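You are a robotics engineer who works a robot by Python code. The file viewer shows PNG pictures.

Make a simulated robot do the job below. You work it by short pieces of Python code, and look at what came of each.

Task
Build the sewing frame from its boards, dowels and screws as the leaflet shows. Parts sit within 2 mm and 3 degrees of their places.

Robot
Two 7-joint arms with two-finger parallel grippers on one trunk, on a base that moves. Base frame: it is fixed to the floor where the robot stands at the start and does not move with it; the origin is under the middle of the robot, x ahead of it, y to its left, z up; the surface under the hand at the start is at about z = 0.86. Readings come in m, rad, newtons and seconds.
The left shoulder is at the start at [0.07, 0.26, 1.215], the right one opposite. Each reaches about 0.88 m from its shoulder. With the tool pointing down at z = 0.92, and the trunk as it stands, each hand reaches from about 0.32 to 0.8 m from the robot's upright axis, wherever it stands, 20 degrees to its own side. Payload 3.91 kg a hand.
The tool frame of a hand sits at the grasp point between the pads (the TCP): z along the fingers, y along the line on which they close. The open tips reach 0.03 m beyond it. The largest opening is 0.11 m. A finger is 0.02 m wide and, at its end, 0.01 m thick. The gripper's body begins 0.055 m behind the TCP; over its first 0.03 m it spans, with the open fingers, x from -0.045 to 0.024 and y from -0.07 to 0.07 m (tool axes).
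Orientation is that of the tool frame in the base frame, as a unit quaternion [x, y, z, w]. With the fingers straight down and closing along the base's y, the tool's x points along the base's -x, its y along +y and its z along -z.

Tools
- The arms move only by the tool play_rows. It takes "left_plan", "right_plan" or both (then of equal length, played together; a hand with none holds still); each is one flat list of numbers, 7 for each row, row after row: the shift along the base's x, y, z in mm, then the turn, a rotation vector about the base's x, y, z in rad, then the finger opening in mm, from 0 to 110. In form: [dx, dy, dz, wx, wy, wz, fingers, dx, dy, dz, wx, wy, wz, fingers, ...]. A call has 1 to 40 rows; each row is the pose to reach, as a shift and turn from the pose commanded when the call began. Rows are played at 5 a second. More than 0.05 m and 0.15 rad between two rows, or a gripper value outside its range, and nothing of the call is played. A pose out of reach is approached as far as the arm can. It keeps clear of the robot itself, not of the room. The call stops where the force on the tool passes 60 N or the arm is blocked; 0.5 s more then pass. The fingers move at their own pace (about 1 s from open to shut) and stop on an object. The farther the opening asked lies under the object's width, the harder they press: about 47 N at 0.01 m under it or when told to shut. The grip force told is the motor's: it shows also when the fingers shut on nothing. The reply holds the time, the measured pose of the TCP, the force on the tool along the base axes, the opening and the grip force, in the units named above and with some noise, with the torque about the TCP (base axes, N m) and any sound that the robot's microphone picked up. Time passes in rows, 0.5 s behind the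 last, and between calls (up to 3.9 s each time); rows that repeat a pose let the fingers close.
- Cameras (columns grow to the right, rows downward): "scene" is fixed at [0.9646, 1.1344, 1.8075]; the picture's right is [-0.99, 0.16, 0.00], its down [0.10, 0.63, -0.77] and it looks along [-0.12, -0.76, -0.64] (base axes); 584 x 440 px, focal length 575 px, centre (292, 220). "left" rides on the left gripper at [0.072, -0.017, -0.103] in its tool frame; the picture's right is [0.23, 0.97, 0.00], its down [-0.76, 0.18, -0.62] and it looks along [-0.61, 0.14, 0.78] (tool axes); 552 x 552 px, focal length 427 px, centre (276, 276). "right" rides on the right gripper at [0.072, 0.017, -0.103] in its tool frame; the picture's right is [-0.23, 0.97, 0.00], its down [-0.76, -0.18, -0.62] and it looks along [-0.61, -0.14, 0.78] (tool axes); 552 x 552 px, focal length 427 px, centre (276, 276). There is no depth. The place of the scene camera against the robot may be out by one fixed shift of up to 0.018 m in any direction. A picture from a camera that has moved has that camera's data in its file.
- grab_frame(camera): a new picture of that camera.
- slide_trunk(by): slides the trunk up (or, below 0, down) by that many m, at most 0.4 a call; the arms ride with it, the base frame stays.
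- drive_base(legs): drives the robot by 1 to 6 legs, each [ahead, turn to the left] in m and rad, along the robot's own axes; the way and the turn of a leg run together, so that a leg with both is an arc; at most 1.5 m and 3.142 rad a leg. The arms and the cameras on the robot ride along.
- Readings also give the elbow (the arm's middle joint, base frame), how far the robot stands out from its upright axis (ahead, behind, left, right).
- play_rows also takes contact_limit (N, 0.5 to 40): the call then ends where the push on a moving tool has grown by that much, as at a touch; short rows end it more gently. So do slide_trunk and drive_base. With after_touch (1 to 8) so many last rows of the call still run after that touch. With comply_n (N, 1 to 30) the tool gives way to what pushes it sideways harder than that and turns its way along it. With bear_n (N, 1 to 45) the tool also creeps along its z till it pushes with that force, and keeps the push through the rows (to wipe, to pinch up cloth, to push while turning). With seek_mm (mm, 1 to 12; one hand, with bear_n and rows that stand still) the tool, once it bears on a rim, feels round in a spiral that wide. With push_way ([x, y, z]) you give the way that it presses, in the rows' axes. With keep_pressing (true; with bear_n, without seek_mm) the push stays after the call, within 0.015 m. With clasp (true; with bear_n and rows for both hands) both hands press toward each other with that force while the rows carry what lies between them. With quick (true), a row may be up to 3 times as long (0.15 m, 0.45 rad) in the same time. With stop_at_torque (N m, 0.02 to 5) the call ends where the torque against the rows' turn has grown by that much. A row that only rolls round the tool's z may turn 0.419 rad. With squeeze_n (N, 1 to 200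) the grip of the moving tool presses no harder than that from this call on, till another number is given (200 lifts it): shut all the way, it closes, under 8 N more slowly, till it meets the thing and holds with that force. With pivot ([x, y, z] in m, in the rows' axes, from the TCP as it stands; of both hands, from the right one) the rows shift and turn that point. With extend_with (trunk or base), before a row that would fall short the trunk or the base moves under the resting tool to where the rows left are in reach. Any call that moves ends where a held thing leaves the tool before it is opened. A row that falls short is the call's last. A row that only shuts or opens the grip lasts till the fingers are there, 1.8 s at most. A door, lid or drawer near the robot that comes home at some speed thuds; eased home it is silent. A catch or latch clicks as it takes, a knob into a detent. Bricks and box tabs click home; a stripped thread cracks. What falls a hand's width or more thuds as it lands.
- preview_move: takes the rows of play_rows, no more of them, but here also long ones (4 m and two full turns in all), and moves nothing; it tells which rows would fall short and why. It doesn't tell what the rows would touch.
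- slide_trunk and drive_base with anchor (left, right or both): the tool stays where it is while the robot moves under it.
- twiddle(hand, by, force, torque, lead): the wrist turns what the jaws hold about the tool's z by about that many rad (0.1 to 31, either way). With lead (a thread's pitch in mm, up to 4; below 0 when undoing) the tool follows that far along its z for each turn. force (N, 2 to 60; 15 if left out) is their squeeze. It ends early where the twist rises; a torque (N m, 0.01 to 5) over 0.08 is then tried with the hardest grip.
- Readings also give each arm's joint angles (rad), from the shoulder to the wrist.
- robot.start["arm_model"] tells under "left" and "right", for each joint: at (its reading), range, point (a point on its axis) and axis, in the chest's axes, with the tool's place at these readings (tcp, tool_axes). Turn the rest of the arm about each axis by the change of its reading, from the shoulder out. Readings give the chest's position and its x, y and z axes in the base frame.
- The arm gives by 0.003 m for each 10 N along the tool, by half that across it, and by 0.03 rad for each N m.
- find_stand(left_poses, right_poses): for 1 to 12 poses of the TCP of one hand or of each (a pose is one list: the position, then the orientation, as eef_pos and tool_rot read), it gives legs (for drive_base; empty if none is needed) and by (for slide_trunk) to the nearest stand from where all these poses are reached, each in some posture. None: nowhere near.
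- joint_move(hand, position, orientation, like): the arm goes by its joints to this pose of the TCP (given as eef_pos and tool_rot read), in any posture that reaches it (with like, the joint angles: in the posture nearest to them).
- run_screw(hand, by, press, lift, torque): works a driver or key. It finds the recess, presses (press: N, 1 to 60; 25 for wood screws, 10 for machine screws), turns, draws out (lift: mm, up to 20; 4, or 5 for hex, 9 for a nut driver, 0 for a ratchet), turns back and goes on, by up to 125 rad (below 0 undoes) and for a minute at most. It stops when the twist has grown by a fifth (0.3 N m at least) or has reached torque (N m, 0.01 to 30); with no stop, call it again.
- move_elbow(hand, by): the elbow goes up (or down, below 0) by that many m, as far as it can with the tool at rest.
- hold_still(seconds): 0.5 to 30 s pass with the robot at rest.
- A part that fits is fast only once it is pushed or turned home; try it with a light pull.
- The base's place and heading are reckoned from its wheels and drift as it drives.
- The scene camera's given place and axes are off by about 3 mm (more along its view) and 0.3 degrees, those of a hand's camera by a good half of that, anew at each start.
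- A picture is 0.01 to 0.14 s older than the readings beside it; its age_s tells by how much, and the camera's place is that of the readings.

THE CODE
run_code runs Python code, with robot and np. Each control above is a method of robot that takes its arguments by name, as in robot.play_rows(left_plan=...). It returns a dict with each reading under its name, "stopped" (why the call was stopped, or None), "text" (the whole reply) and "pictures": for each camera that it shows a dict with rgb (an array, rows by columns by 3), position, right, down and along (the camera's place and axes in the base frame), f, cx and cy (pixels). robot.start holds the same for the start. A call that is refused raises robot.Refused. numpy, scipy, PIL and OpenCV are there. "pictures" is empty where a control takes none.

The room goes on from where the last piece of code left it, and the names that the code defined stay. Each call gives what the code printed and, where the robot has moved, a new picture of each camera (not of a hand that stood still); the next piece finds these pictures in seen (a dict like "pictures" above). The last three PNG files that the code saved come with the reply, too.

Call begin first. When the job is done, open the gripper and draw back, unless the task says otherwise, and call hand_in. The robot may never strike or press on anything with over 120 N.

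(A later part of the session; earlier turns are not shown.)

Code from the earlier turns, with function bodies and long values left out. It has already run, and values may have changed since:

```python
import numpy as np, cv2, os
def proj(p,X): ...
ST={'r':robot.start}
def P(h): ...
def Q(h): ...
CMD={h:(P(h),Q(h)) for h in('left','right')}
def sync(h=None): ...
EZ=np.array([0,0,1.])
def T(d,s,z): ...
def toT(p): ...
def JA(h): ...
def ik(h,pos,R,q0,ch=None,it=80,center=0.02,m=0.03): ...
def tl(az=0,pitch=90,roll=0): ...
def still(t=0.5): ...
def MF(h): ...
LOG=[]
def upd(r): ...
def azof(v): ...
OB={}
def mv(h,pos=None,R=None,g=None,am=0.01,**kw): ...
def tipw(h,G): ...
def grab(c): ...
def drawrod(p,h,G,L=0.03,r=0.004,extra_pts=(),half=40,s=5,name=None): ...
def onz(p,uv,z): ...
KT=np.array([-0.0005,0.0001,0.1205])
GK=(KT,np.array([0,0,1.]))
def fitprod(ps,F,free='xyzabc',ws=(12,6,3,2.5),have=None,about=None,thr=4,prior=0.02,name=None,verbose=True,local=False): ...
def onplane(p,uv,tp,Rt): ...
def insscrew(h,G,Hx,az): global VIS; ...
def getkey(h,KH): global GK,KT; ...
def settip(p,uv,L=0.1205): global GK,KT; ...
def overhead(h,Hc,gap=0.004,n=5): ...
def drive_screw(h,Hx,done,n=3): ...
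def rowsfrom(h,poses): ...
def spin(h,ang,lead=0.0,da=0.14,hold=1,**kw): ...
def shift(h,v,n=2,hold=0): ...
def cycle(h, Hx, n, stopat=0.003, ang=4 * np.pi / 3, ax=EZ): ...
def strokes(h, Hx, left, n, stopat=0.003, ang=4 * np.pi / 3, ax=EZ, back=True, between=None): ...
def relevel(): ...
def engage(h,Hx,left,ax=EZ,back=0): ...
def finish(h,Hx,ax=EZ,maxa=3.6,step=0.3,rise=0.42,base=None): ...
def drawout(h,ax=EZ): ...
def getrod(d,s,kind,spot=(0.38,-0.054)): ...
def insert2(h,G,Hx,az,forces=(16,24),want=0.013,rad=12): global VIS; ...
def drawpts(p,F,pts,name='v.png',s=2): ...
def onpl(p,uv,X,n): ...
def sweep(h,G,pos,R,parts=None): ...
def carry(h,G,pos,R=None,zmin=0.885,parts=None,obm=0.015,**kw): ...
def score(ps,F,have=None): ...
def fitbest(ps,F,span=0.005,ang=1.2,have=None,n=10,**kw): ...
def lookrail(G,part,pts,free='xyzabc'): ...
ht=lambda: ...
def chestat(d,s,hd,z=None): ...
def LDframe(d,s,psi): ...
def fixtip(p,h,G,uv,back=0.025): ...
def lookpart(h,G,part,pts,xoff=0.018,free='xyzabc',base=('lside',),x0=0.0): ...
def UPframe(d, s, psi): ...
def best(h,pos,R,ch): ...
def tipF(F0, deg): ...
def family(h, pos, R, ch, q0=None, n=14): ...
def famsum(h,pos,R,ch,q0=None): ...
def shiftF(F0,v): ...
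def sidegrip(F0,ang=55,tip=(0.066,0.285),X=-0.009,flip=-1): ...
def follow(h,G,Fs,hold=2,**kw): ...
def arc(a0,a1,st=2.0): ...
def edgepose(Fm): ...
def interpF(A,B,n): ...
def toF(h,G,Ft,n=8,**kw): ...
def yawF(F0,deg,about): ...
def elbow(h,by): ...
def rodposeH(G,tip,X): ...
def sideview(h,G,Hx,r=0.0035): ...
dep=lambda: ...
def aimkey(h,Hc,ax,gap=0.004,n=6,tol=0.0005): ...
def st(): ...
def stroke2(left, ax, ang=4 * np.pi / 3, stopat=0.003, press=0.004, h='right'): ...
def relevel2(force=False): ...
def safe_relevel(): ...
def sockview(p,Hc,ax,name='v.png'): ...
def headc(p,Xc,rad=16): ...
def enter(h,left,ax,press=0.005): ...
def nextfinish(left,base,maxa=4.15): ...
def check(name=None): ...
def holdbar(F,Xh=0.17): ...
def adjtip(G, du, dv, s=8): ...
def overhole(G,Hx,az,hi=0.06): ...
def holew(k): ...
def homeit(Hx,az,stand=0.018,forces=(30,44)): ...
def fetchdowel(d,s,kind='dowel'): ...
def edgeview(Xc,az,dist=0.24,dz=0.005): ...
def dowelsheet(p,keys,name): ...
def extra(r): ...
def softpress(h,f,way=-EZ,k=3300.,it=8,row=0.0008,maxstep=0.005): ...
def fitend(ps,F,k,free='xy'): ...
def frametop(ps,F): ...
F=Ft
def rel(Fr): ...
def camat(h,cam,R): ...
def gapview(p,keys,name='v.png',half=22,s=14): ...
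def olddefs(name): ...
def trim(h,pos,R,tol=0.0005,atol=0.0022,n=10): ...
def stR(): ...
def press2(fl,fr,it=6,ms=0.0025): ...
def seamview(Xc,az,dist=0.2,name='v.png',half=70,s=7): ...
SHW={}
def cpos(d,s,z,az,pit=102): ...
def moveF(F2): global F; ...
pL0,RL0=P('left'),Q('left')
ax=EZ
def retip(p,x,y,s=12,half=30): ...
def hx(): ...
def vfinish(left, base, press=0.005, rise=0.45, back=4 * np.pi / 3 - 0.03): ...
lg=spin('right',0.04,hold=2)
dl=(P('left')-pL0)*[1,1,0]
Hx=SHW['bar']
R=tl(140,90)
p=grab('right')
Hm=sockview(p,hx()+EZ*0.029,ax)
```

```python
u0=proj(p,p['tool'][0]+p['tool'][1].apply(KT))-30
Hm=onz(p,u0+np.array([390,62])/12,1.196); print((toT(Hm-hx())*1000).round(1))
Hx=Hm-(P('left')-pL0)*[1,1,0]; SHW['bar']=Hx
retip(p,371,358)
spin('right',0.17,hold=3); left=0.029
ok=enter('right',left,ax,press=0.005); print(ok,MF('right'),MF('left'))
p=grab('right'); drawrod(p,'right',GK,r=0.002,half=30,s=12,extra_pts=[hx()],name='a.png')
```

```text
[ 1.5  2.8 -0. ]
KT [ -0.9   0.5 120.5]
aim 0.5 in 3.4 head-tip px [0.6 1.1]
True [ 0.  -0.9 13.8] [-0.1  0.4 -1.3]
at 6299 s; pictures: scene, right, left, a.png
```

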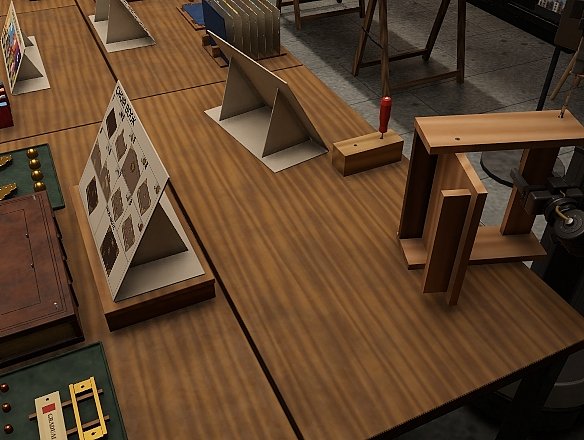

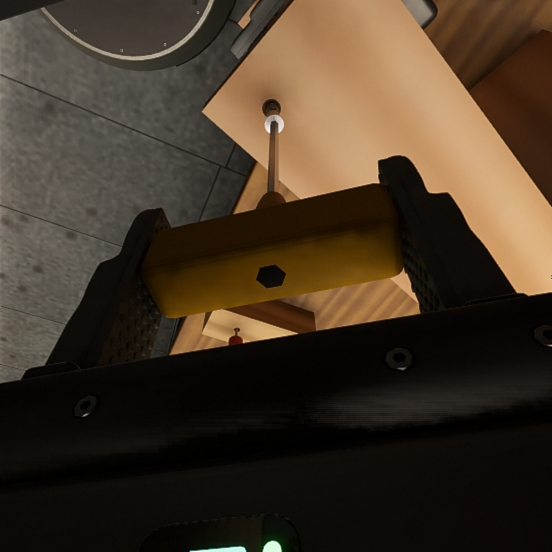

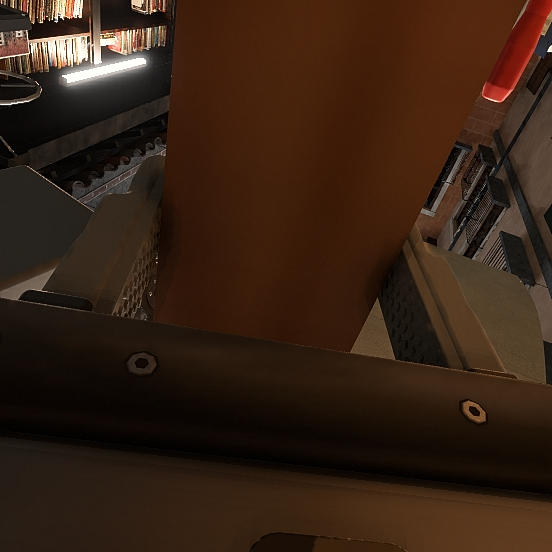

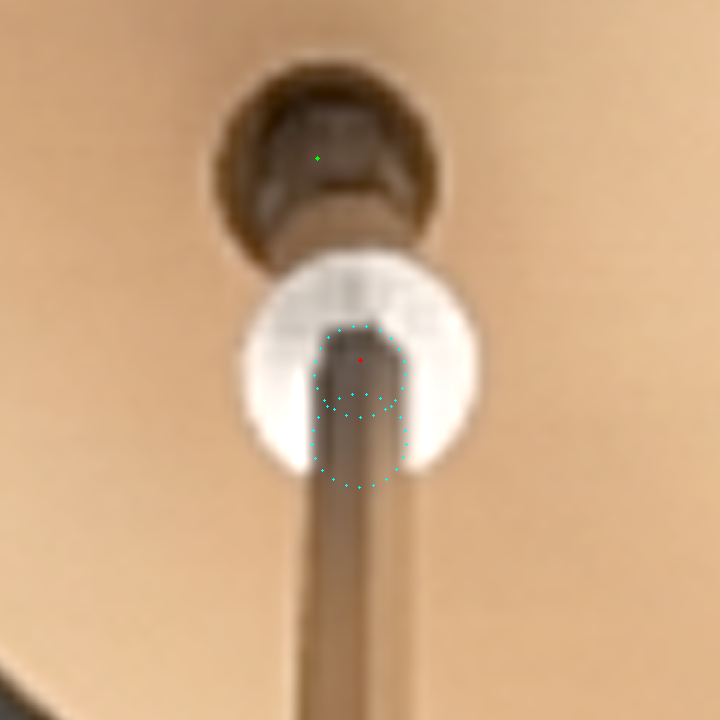

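```python
u0=proj(p,p['tool'][0]+p['tool'][1].apply(KT))-30
Hm=onz(p,u0+np.array([327,172])/12,1.196); print((toT(Hm-hx())*1000).round(1))
Hx=Hm-(P('left')-pL0)*[1,1,0]; SHW['bar']=Hx
e=hx()-tipw('right',GK); e[2]=0; print((toT(e)*1000).round(1)); shift('right',e,hold=2); print(MF('right'))
t0=(tipw('right',GK)-hx())[2]
lg=spin('right',np.pi,lead=0.003); still(); print(lg,'tip %.1f -> %.1f'%(t0*1000,(tipw('right',GK)-hx())[2]*1000),JA('right').round(2),MF('left'))
lg=spin('right',0.75,lead=0.003); still(); print(lg,'tip %.1f -> %.1f'%(t0*1000,(tipw('right',GK)-hx())[2]*1000),JA('right').round(2),MF('left'))
p=grab('right'); drawrod(p,'right',GK,r=0.002,half=30,s=12,extra_pts=[hx()],name='a.png')
```

```text
[ 0.7 -0.3  0. ]
[-2.4 -0.3  0. ]
[ 0.93 -0.94 13.97]
[(-0.17, [0.6, -1.3, 12.3]), (-0.19, [0.7, -1.1, 11.5])] tip 24.5 -> 22.9 [ 2.35  0.07 -1.78  2.11 -1.02  0.58  1.75] [-0.36  0.91 -0.1 ]
[(-0.22, [0.7, -1.5, 8.6])] tip 24.5 -> 22.5 [ 2.32  0.07 -1.74  2.11 -1.06  0.57  2.5 ] [-1.07  0.82  0.16]
at 6308 s; pictures: scene, right, a.png
```

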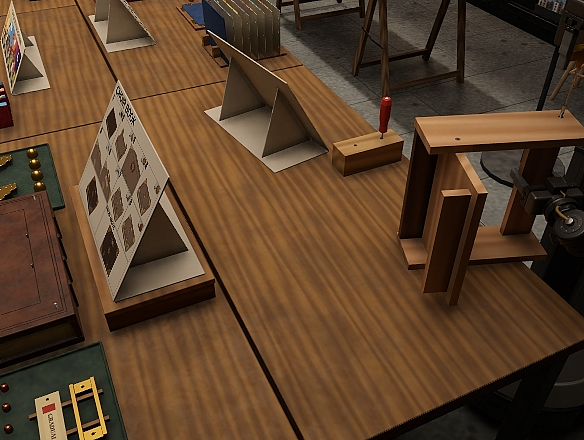

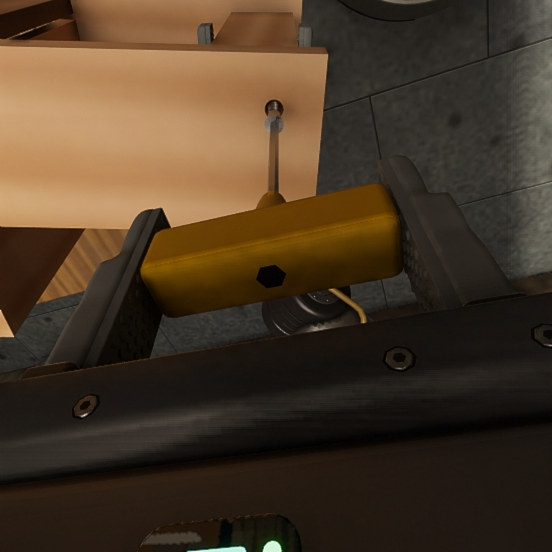

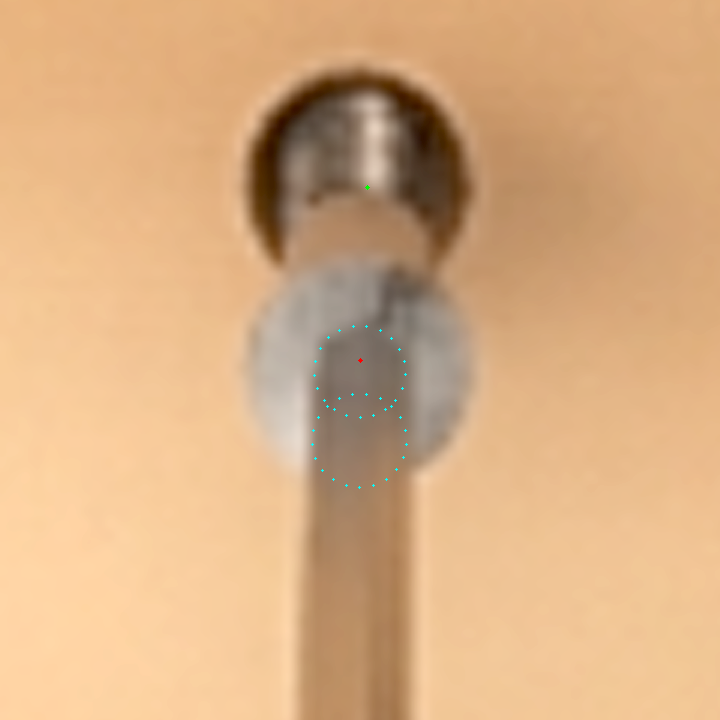

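```python
drawout('right',ax); left=0.0258
for i in range(4):
    left,a=stroke2(left,ax,press=0.004)
print(left,JA('right').round(2))
p=grab('right'); drawrod(p,'right',GK,r=0.002,half=30,s=12,extra_pts=[hx()],name='a.png')
```

```text
left 25.8 aim 0.2 in -1.1 -> 24.6 tq [-0.24, -0.25] F [13.6 -0.7 -1.2] L [ 2.1 -0.8  1. ] [0.1 0.1 0. ] j7 2.50
left 24.2 aim 0.5 in 3.6 -> 23.6 tq [-0.3, -0.31] F [10.1  0.2  0.7] L [ 2.1 -0.7  1.1] [0.1 0.1 0. ] j7 2.48
left 22.9 aim 0.4 in 3.5 -> 20.3 tq [-0.24, -0.4] F [10.8  0.  -1.1] L [ 2.2 -0.7  1. ] [0.1 0.1 0. ] j7 2.47
left 20.6 aim 0.5 in 0.5 -> 18.0 tq [-0.45, -0.46] F [8.8 1.1 0.1] L [ 2.1 -0.6  1.3] [0.  0.1 0.1] j7 2.46
0.018302591986069566 [ 2.33  0.08 -1.77  2.12 -1.03  0.57  2.43]
at 6399 s; pictures: scene, right, a.png
```

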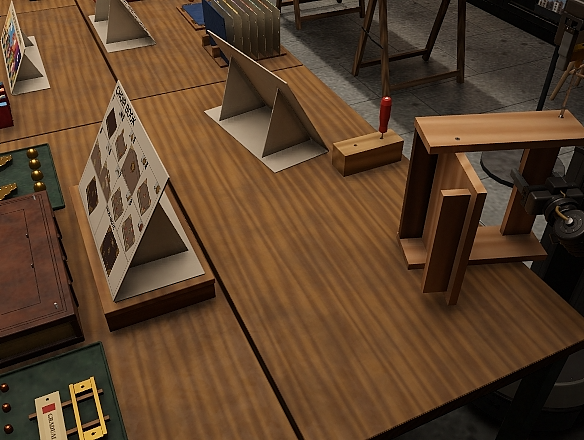

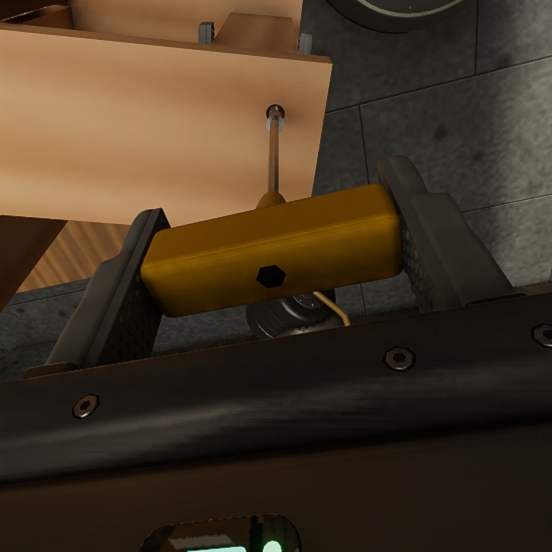

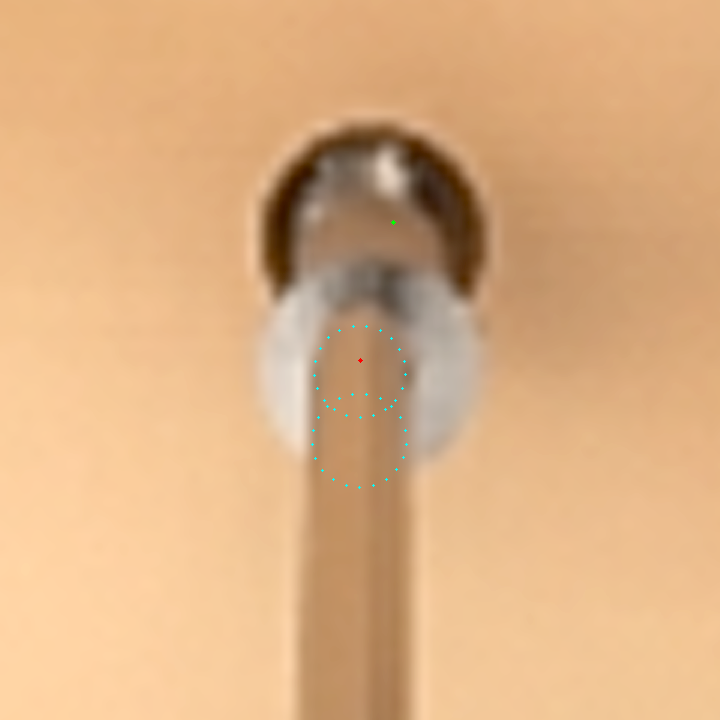

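```python
retip(p,361,346)
for i in range(4):
    left,a=stroke2(left,ax,press=0.004)
print(left,JA('right').round(2))
p=grab('right'); drawrod(p,'right',GK,r=0.002,half=30,s=12,extra_pts=[hx()],name='a.png')
```

```text
KT [ -0.3   0.7 120.5]
left 18.3 aim 0.5 in 2.8 -> 15.9 tq [-0.49, -0.52] F [ 8.1 -0.6 -0.7] L [ 2.1 -0.6  1.3] [-0.2  0.2  0.2] j7 2.46
left 16.1 aim 0.3 in 3.0 -> 14.9 tq [-0.54, -0.62] F [ 8.5 -0.8  1.5] L [ 2.1 -0.7  1.3] [-0.3  0.1  0.2] j7 2.44
left 14.5 aim 0.3 in 2.5 -> 13.2 tq [-0.6, -0.62] F [ 8.7 -0.4  0.7] L [ 2.1 -0.6  1.3] [-0.2  0.2  0.2] j7 2.43
left 12.9 aim 0.4 in 0.8 -> 10.4 tq [-0.69, -0.72] F [ 8.5 -0.9  2. ] L [ 2.1 -0.5  1.4] [-0.5  0.1  0.1] j7 2.42
0.01062590922533533 [ 2.33  0.07 -1.79  2.12 -1.01  0.55  2.39]
at 6491 s; pictures: scene, right, left, a.png
```

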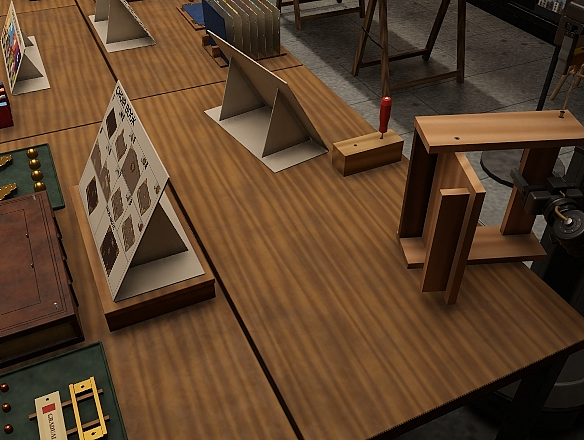

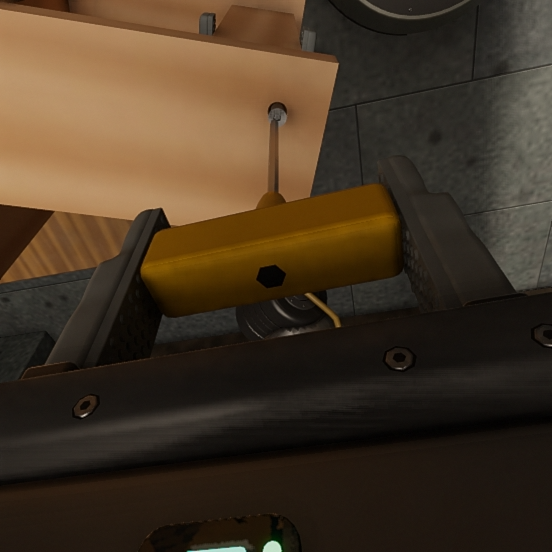

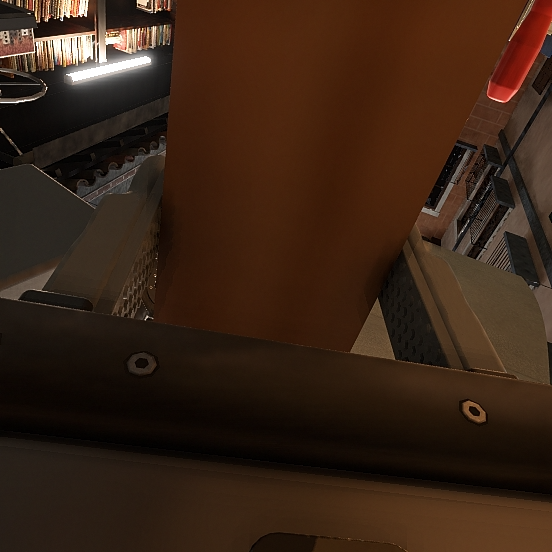

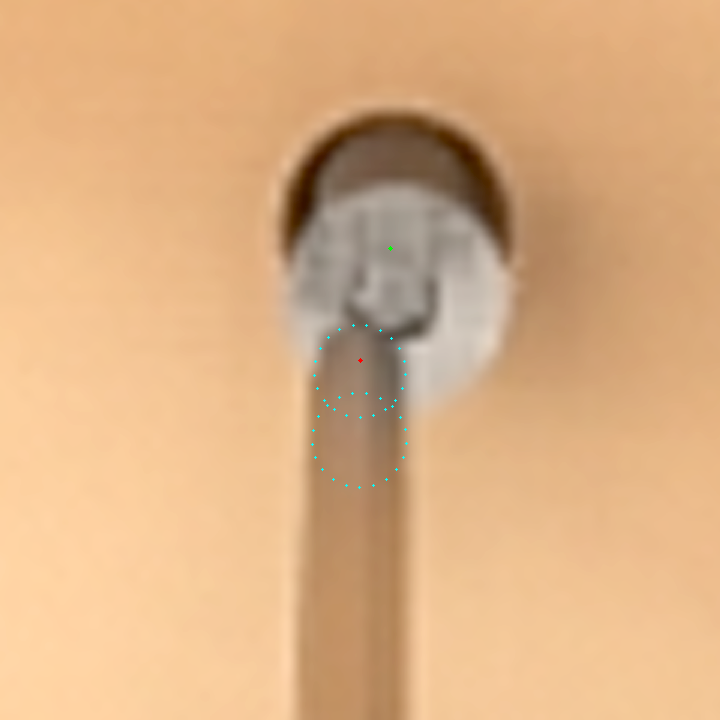

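```python
for i in range(3):
    left,a=stroke2(left,ax,press=0.004)
print(left,JA('right').round(2))
p=grab('right'); drawrod(p,'right',GK,r=0.002,half=30,s=12,extra_pts=[hx()],name='a.png')
```

```text
left 10.6 aim 0.4 in 2.5 -> 8.6 tq [-0.72, -0.76] F [ 8.2 -0.5  1.9] L [ 2.1 -0.7  1.4] [-0.6  0.1  0.2] j7 2.41
left 8.6 aim 0.5 in 0.2 -> 6.6 tq [-0.82, -0.81] F [ 7.6  0.2 -1.3] L [0.4 1.  1.3] [-1.   0.1  0.2] j7 2.41
left 6.6 aim 0.2 in 3.1 -> 5.0 tq [-0.87, -0.9] F [10.5  0.7 -0.2] L [0.4 0.7 1.3] [-1.4  0.1  0.4] j7 2.40
0.004803246123238996 [ 2.34  0.06 -1.82  2.14 -0.97  0.54  2.37]
at 6560 s; pictures: scene, right, a.png
```

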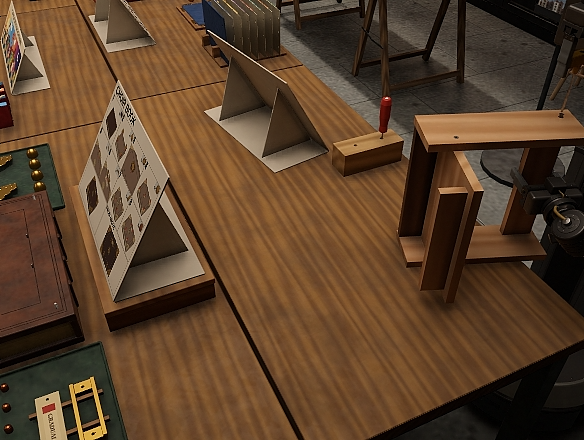

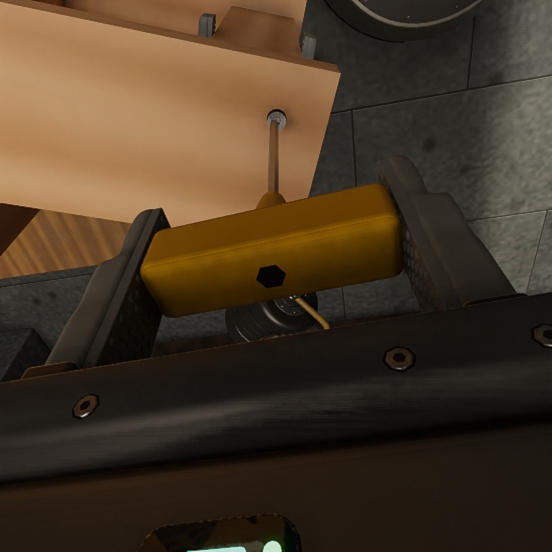

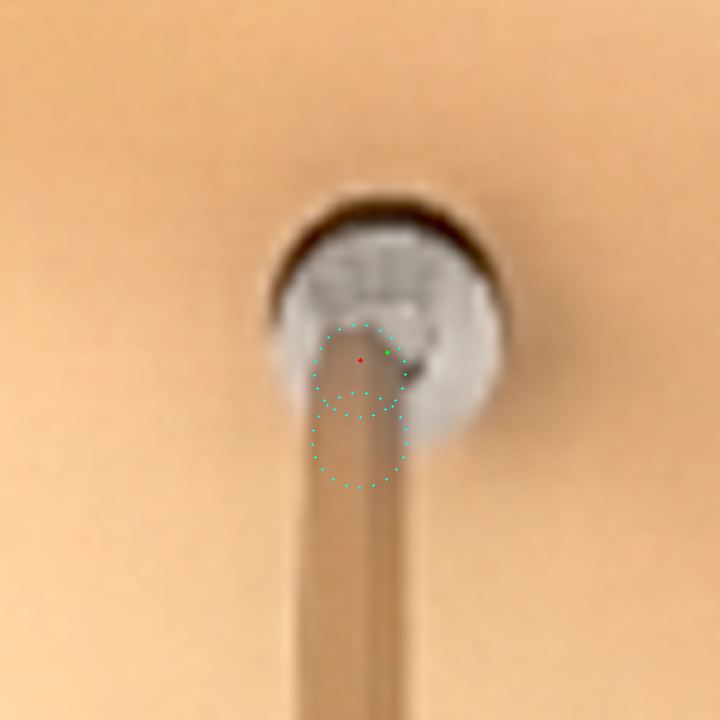

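```python
done,a,left=vfinish(0.0046,0.95,press=0.0045)
if not done:
    drawout('right',ax); done,a,left=vfinish(0.5*(left+0.0026),1.0,press=0.0045)
print(np.degrees(F[1].inv().apply((Q('left')*RL0.inv()).as_rotvec())).round(1))
p=grab('right'); drawrod(p,'right',GK,r=0.002,half=30,s=12,extra_pts=[hx()],name='a.png')
```

```text
aim 0.3 in -0.5 head-tip px [0.1 1.3]
aim 0.3 in 0.8 head-tip px [0.1 1.3]
aim 0.4 in 2.8 head-tip px [0.1 3.3]
 [0.92, 0.72, 0.91, 0.23, 0.89, 0.94, 0.93, 0.98, 0.94, 0.82] a 4.19 head 1.6 [ 0.67 -1.27  8.01] j7 2.23
aim 0.5 in 1.7 head-tip px [0.1 3.3]
aim 0.3 in -0.8 head-tip px [0.1 1.1]
aim 0.5 in 3.1 head-tip px [0.1 3.3]
 [0.97, 0.82, 0.98, 1.02, 0.93, 0.48, 1.02, 1.04, 1.05, 1.04] a 4.19 head 0.3 [-1.01 -1.06 11.31] j7 2.06
[-2.1  0.1  0.3]
at 6654 s; pictures: scene, right, left, a.png
```

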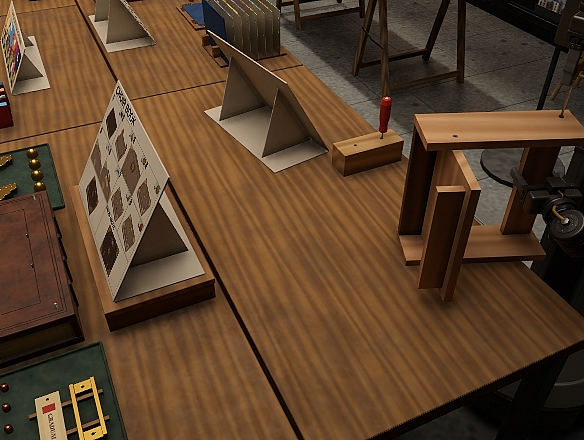

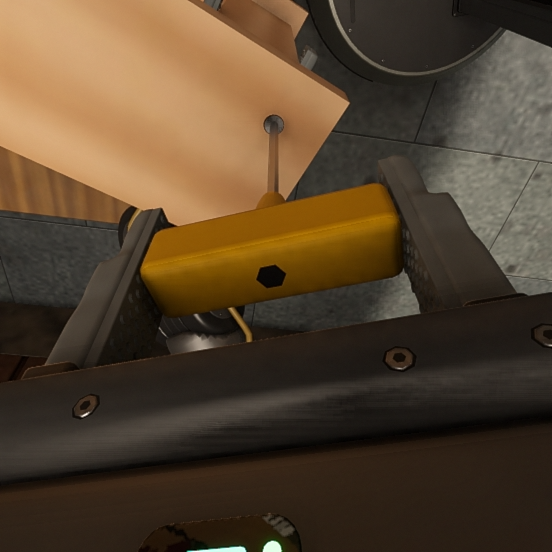

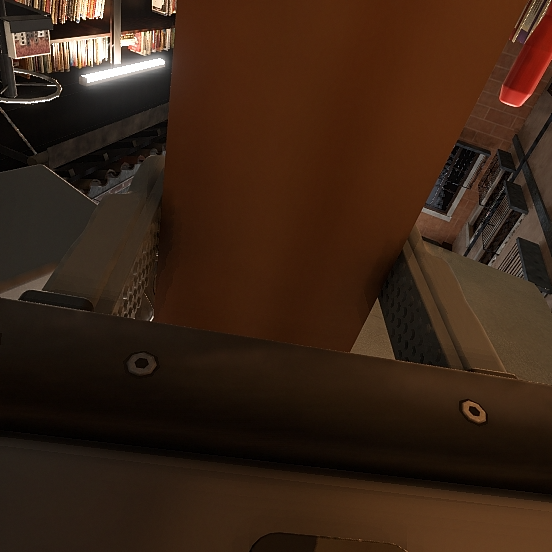

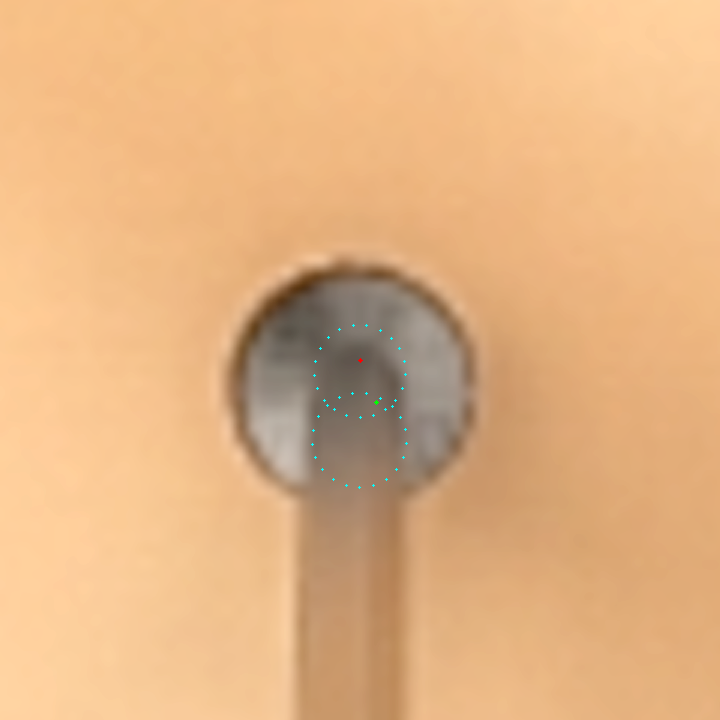

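```python
tq=[]; done=False
while JA('right')[6]<2.72:
    lg=spin('right',0.12,lead=0.003,hold=1,da=0.12); tq.append(-lg[-1][0])
    if tq[-1]>1.5: done=True; break
still(); print(done,tq,(tipw('right',GK)-hx())[2]+0.003,JA('right')[6])
if not done:
    drawout('right',ax); done,a,left=vfinish(0.0,1.05,press=0.0045)
print(np.degrees(F[1].inv().apply((Q('left')*RL0.inv()).as_rotvec())).round(1))
p=grab('right'); drawrod(p,'right',GK,r=0.002,half=30,s=12,extra_pts=[hx()],name='a.png')
```

```text
False [1.04, 1.03, 1.03, 1.02, 1.08, 0.29] -0.0002987436828535443 2.782
aim 0.3 in 0.3 head-tip px [-1.2 -0.7]
aim 0.2 in 0.2 head-tip px [0.1 2.1]
aim 0.4 in 0.4 head-tip px [ 0.1 -1.7]
aim 0.4 in 2.7 head-tip px [-0.2  3.3]
seated [1.07, 1.03, 1.07, 1.06, 1.06, 1.09, 1.08, 1.08, 1.08, 1.92] a 4.19 head -1.3 [-0.82  0.77 13.1 ] j7 2.75
[-2.9  0.1  0.3]
at 6713 s; pictures: scene, right, left, a.png
```

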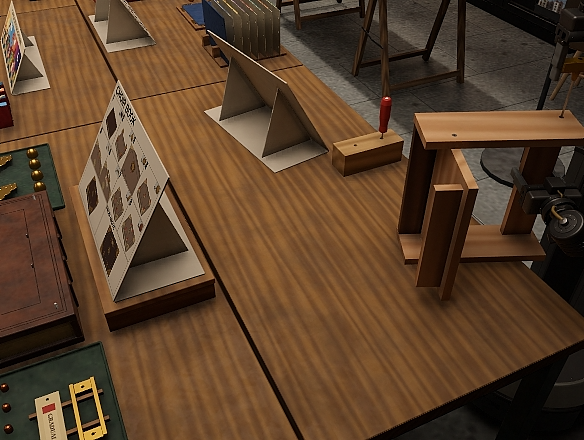

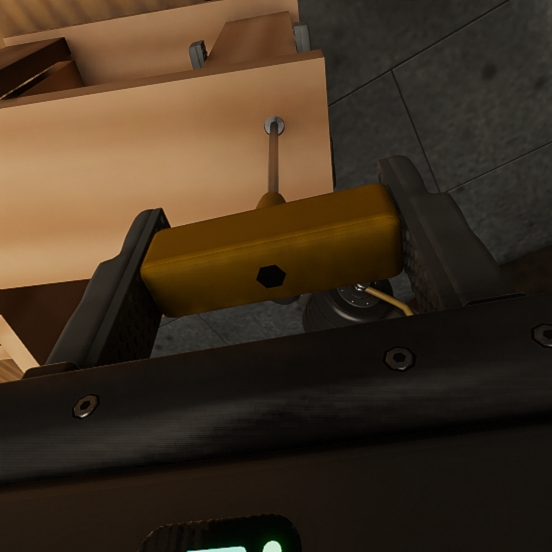

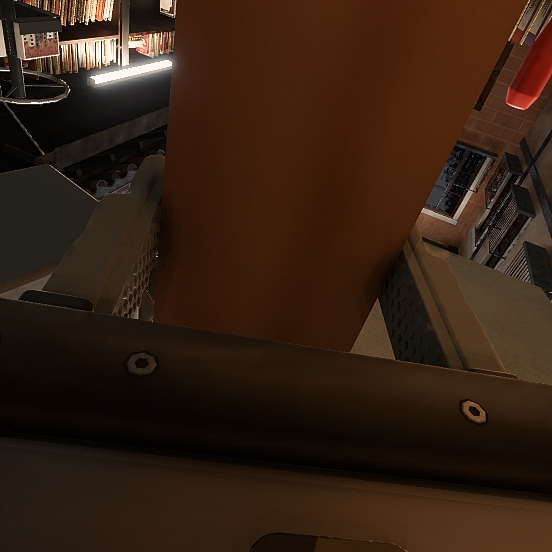

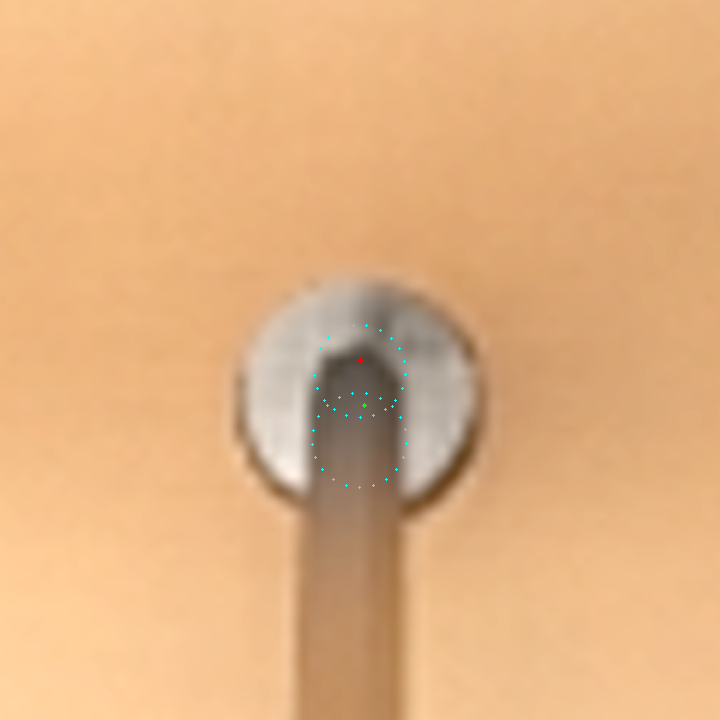

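```python
print(ST['r']['text'][-400:])
spin('right',-0.05,hold=0); drawout('right',ax); OB.pop('s2')
shift('right',EZ*0.03,n=3,hold=1); still(); sync('right')
spin('right',-2.0,hold=3); pa=grab('right'); Ha=hx()
R=CMD['right'][1]; print(azof(R.apply([1,0,0])))
l1=grab('left'); F2=fitprod([pa,l1],F,'xyc',ws=(20,12,6,3,2.5))
mv('right',T(0.37,0.08,1.40),tl(-90,95),quiet=True,hold=3); r2=grab('right')
F2=fitprod([pa,r2,l1],F2,'xyc',ws=(20,12,6,3,2.5),name='k.png')
```

```text
angles: [2.262, 0.065, -1.777, 2.152, -1.035, 0.478, 2.752]
right_elbow: [0.3412, 0.0079, 1.6601]
trunk travel left (down, up): [-0.932, 0.008]
robot x, y, heading: [-0.1044, 0.0062, 0.615]
stands out: [0.559, 0.284, 0.43, 0.329]
chest position: [-0.1065, 0.0073, 1.4234]
chest axes: [[0.8194, 0.5732, 0.0001], [-0.5732, 0.8194, -0.0005], [-0.0004, 0.0004, 1.0]]
stops so far: 3, the hardest at 95 N
11.160760739435899
fit {'x': 1.2, 'y': -15.3, 'c': -3.6} n 72 med 0.26 inl 0.97
fit {'x': -0.2, 'y': -1.0, 'c': -0.3} n 231 med 0.26 inl 0.93
at 6727 s; pictures: scene, right, left, k.png
```

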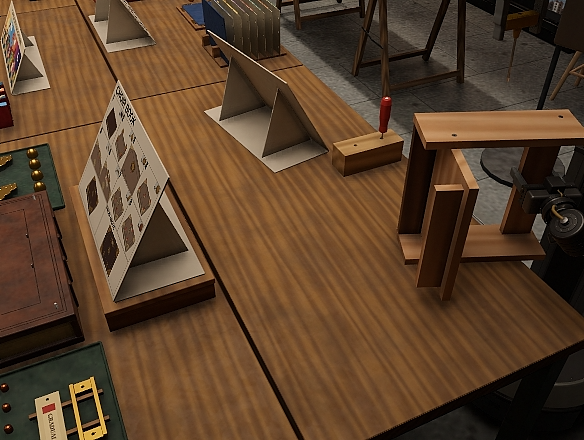

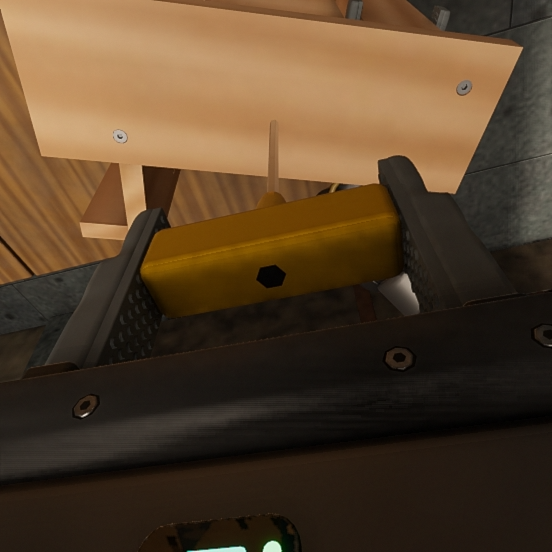

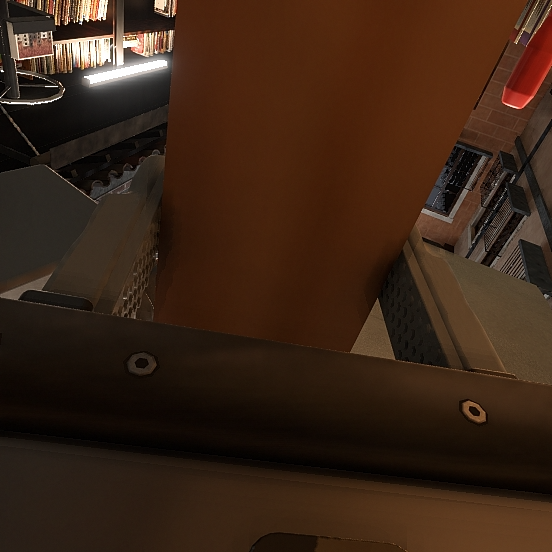

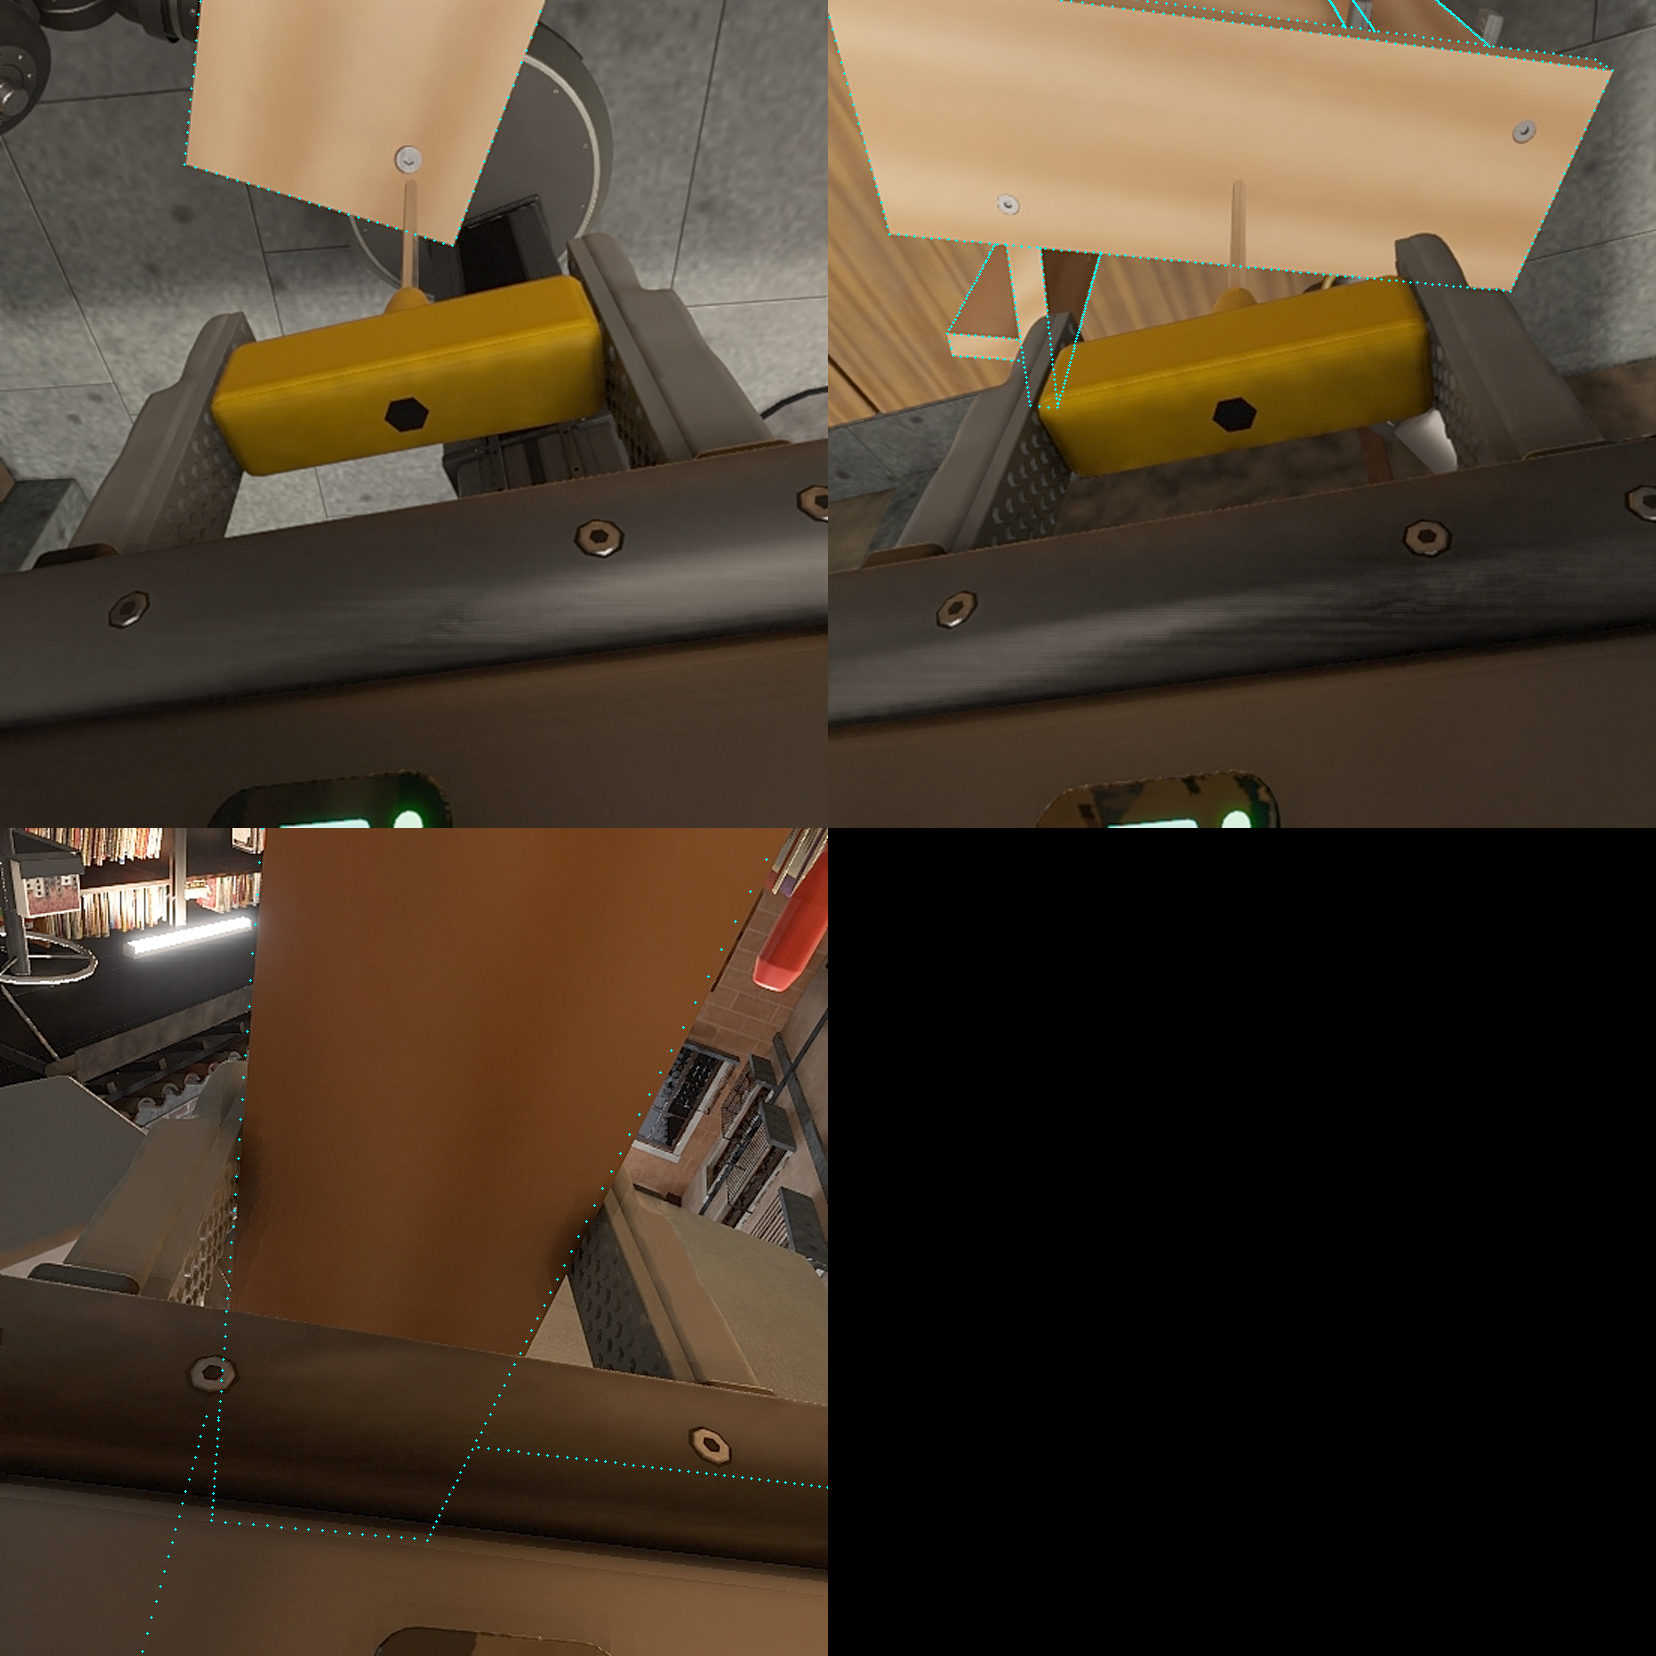

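```python
ks=set().union(*[set(l) for l in LOG]); print([k for k in ks if 'sound' in k or 'micro' in k or 'hear' in k])
for l in LOG:
    t_=l.get('text','')
    if any(w in t_.lower() for w in('sound','crack','thud','click','heard')): print(l.get('time'),[x for x in t_.split('\n') if any(w in x.lower() for w in('sound','crack','thud','click','heard'))])
moveF(F2); pL0,RL0=P('left'),Q('left')
Hx=onz(r2,headc(r2,SHW['bed'],15),1.196); print((toT(Hx-SHW['bed'])*1000).round(1)); SHW['bed']=Hx
R=tl(20,90)
mv('right',np.r_[(Hx-R.apply(KT))[:2],1.36],R,quiet=True,hold=1)
mv('right',Hx+EZ*0.012-R.apply(KT),R,quiet=True,hold=3); print(JA('right').round(2))
p=grab('right'); Hm=sockview(p,Hx,ax); print((toT(Hm-Hx)*1000).round(1)); drawrod(p,'right',GK,r=0.002,half=30,s=12,extra_pts=[Hm,Hx],name='a.png')
```

```text
[]
[-1.4  1.   0. ]
[ 2.23  0.11 -2.25  1.44 -1.07  0.72 -0.3 ]
[ 0.5 -0.5  0. ]
at 6732 s; pictures: scene, right, left, v.png, a.png
```

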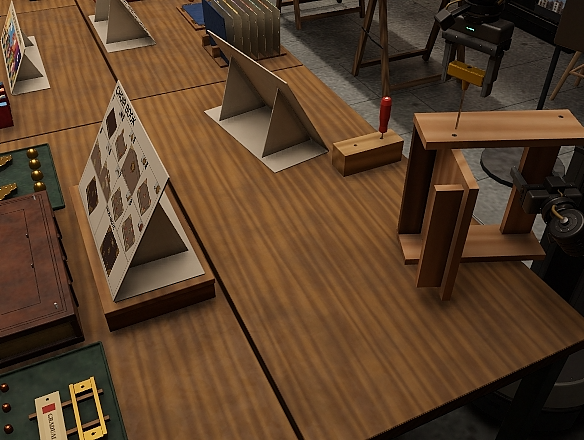

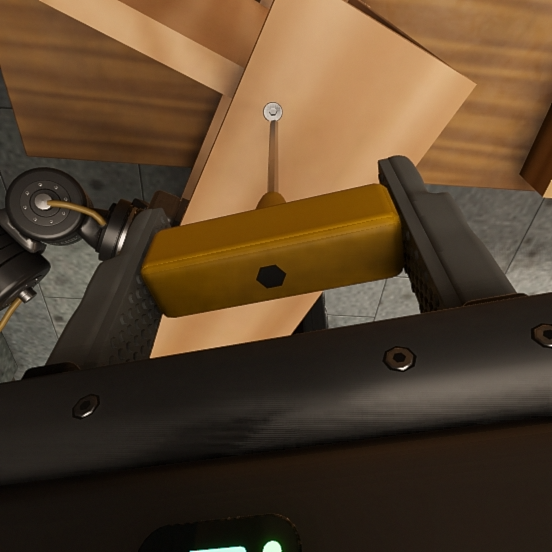

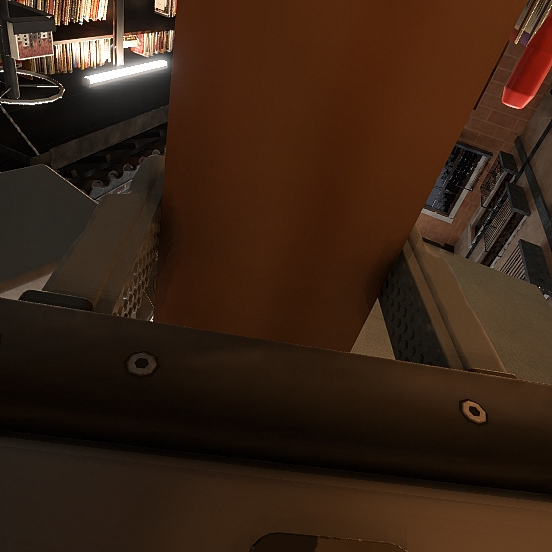

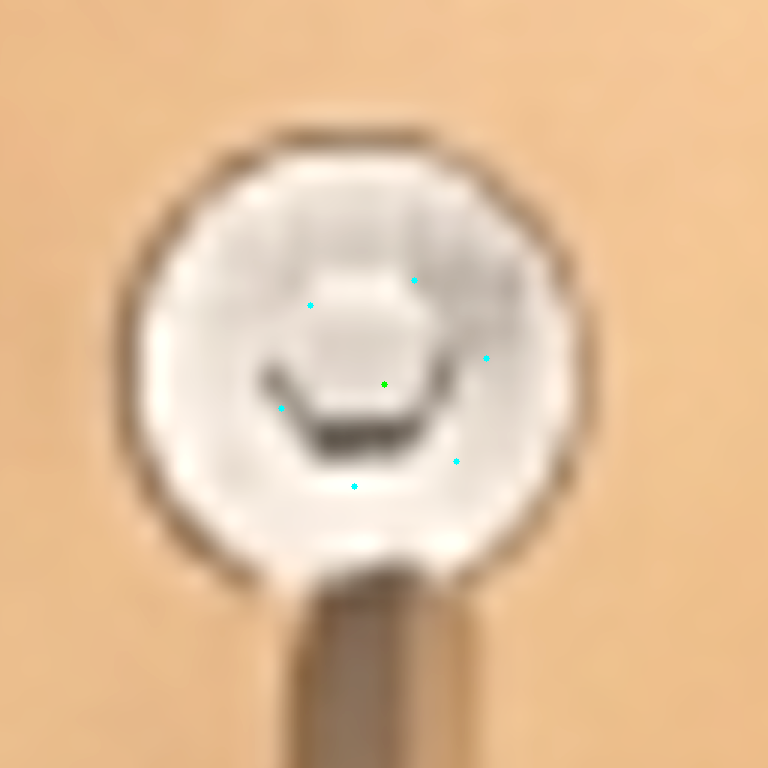

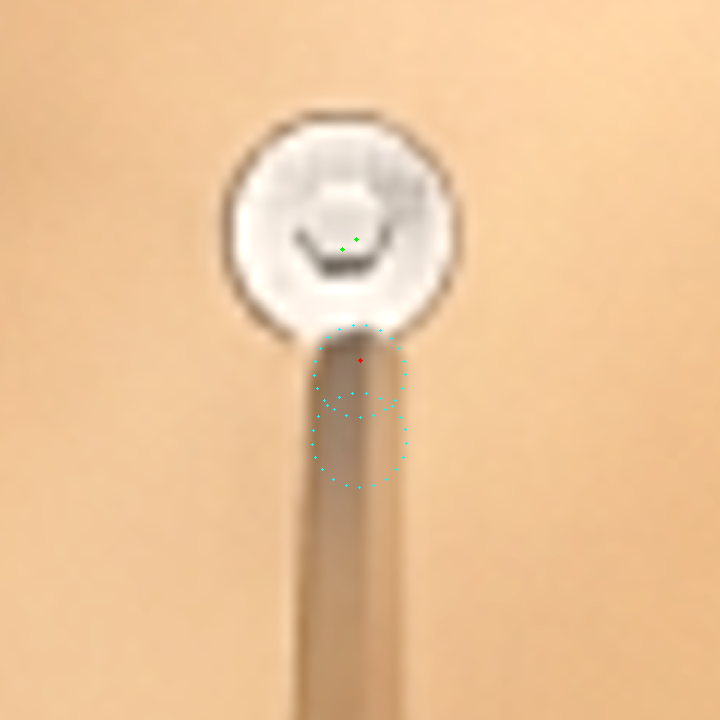

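```python
retip(p,357,368); spin('right',0.2,hold=2)
ok=enter('right',0.0,ax,press=0.0045); print(ok)
tq=[]
if ok:
    for i in range(14):
        lg=spin('right',0.05,hold=2); tq.append(-lg[-1][0])
        if tq[-1]>1.72: break
print(tq,(tipw('right',GK)-hx())[2]+0.003,ST['r']['text'][:200])
p=grab('right'); drawrod(p,'right',GK,r=0.002,half=30,s=12,extra_pts=[hx()],name='a.png')
```

```text
KT [ -0.6   0.4 120.5]
aim 0.4 in 5.5 head-tip px [0.8 2.1]
True
[0.72, 1.64, 1.99] -0.0019969677537387013 t: 6745.8
left_eef_pos: [0.2149, 0.2033, 1.0473]
left_tool_rot: [0.513, 0.488, -0.512, 0.487]
left_force: [0.4, 2.2, 0.6]
left_mean force: [0.88, 1.87, 0.31]
left_wrist_torque: [-0.06, 0.0, -0.15]
lef
at 6746 s; pictures: scene, right, a.png
```

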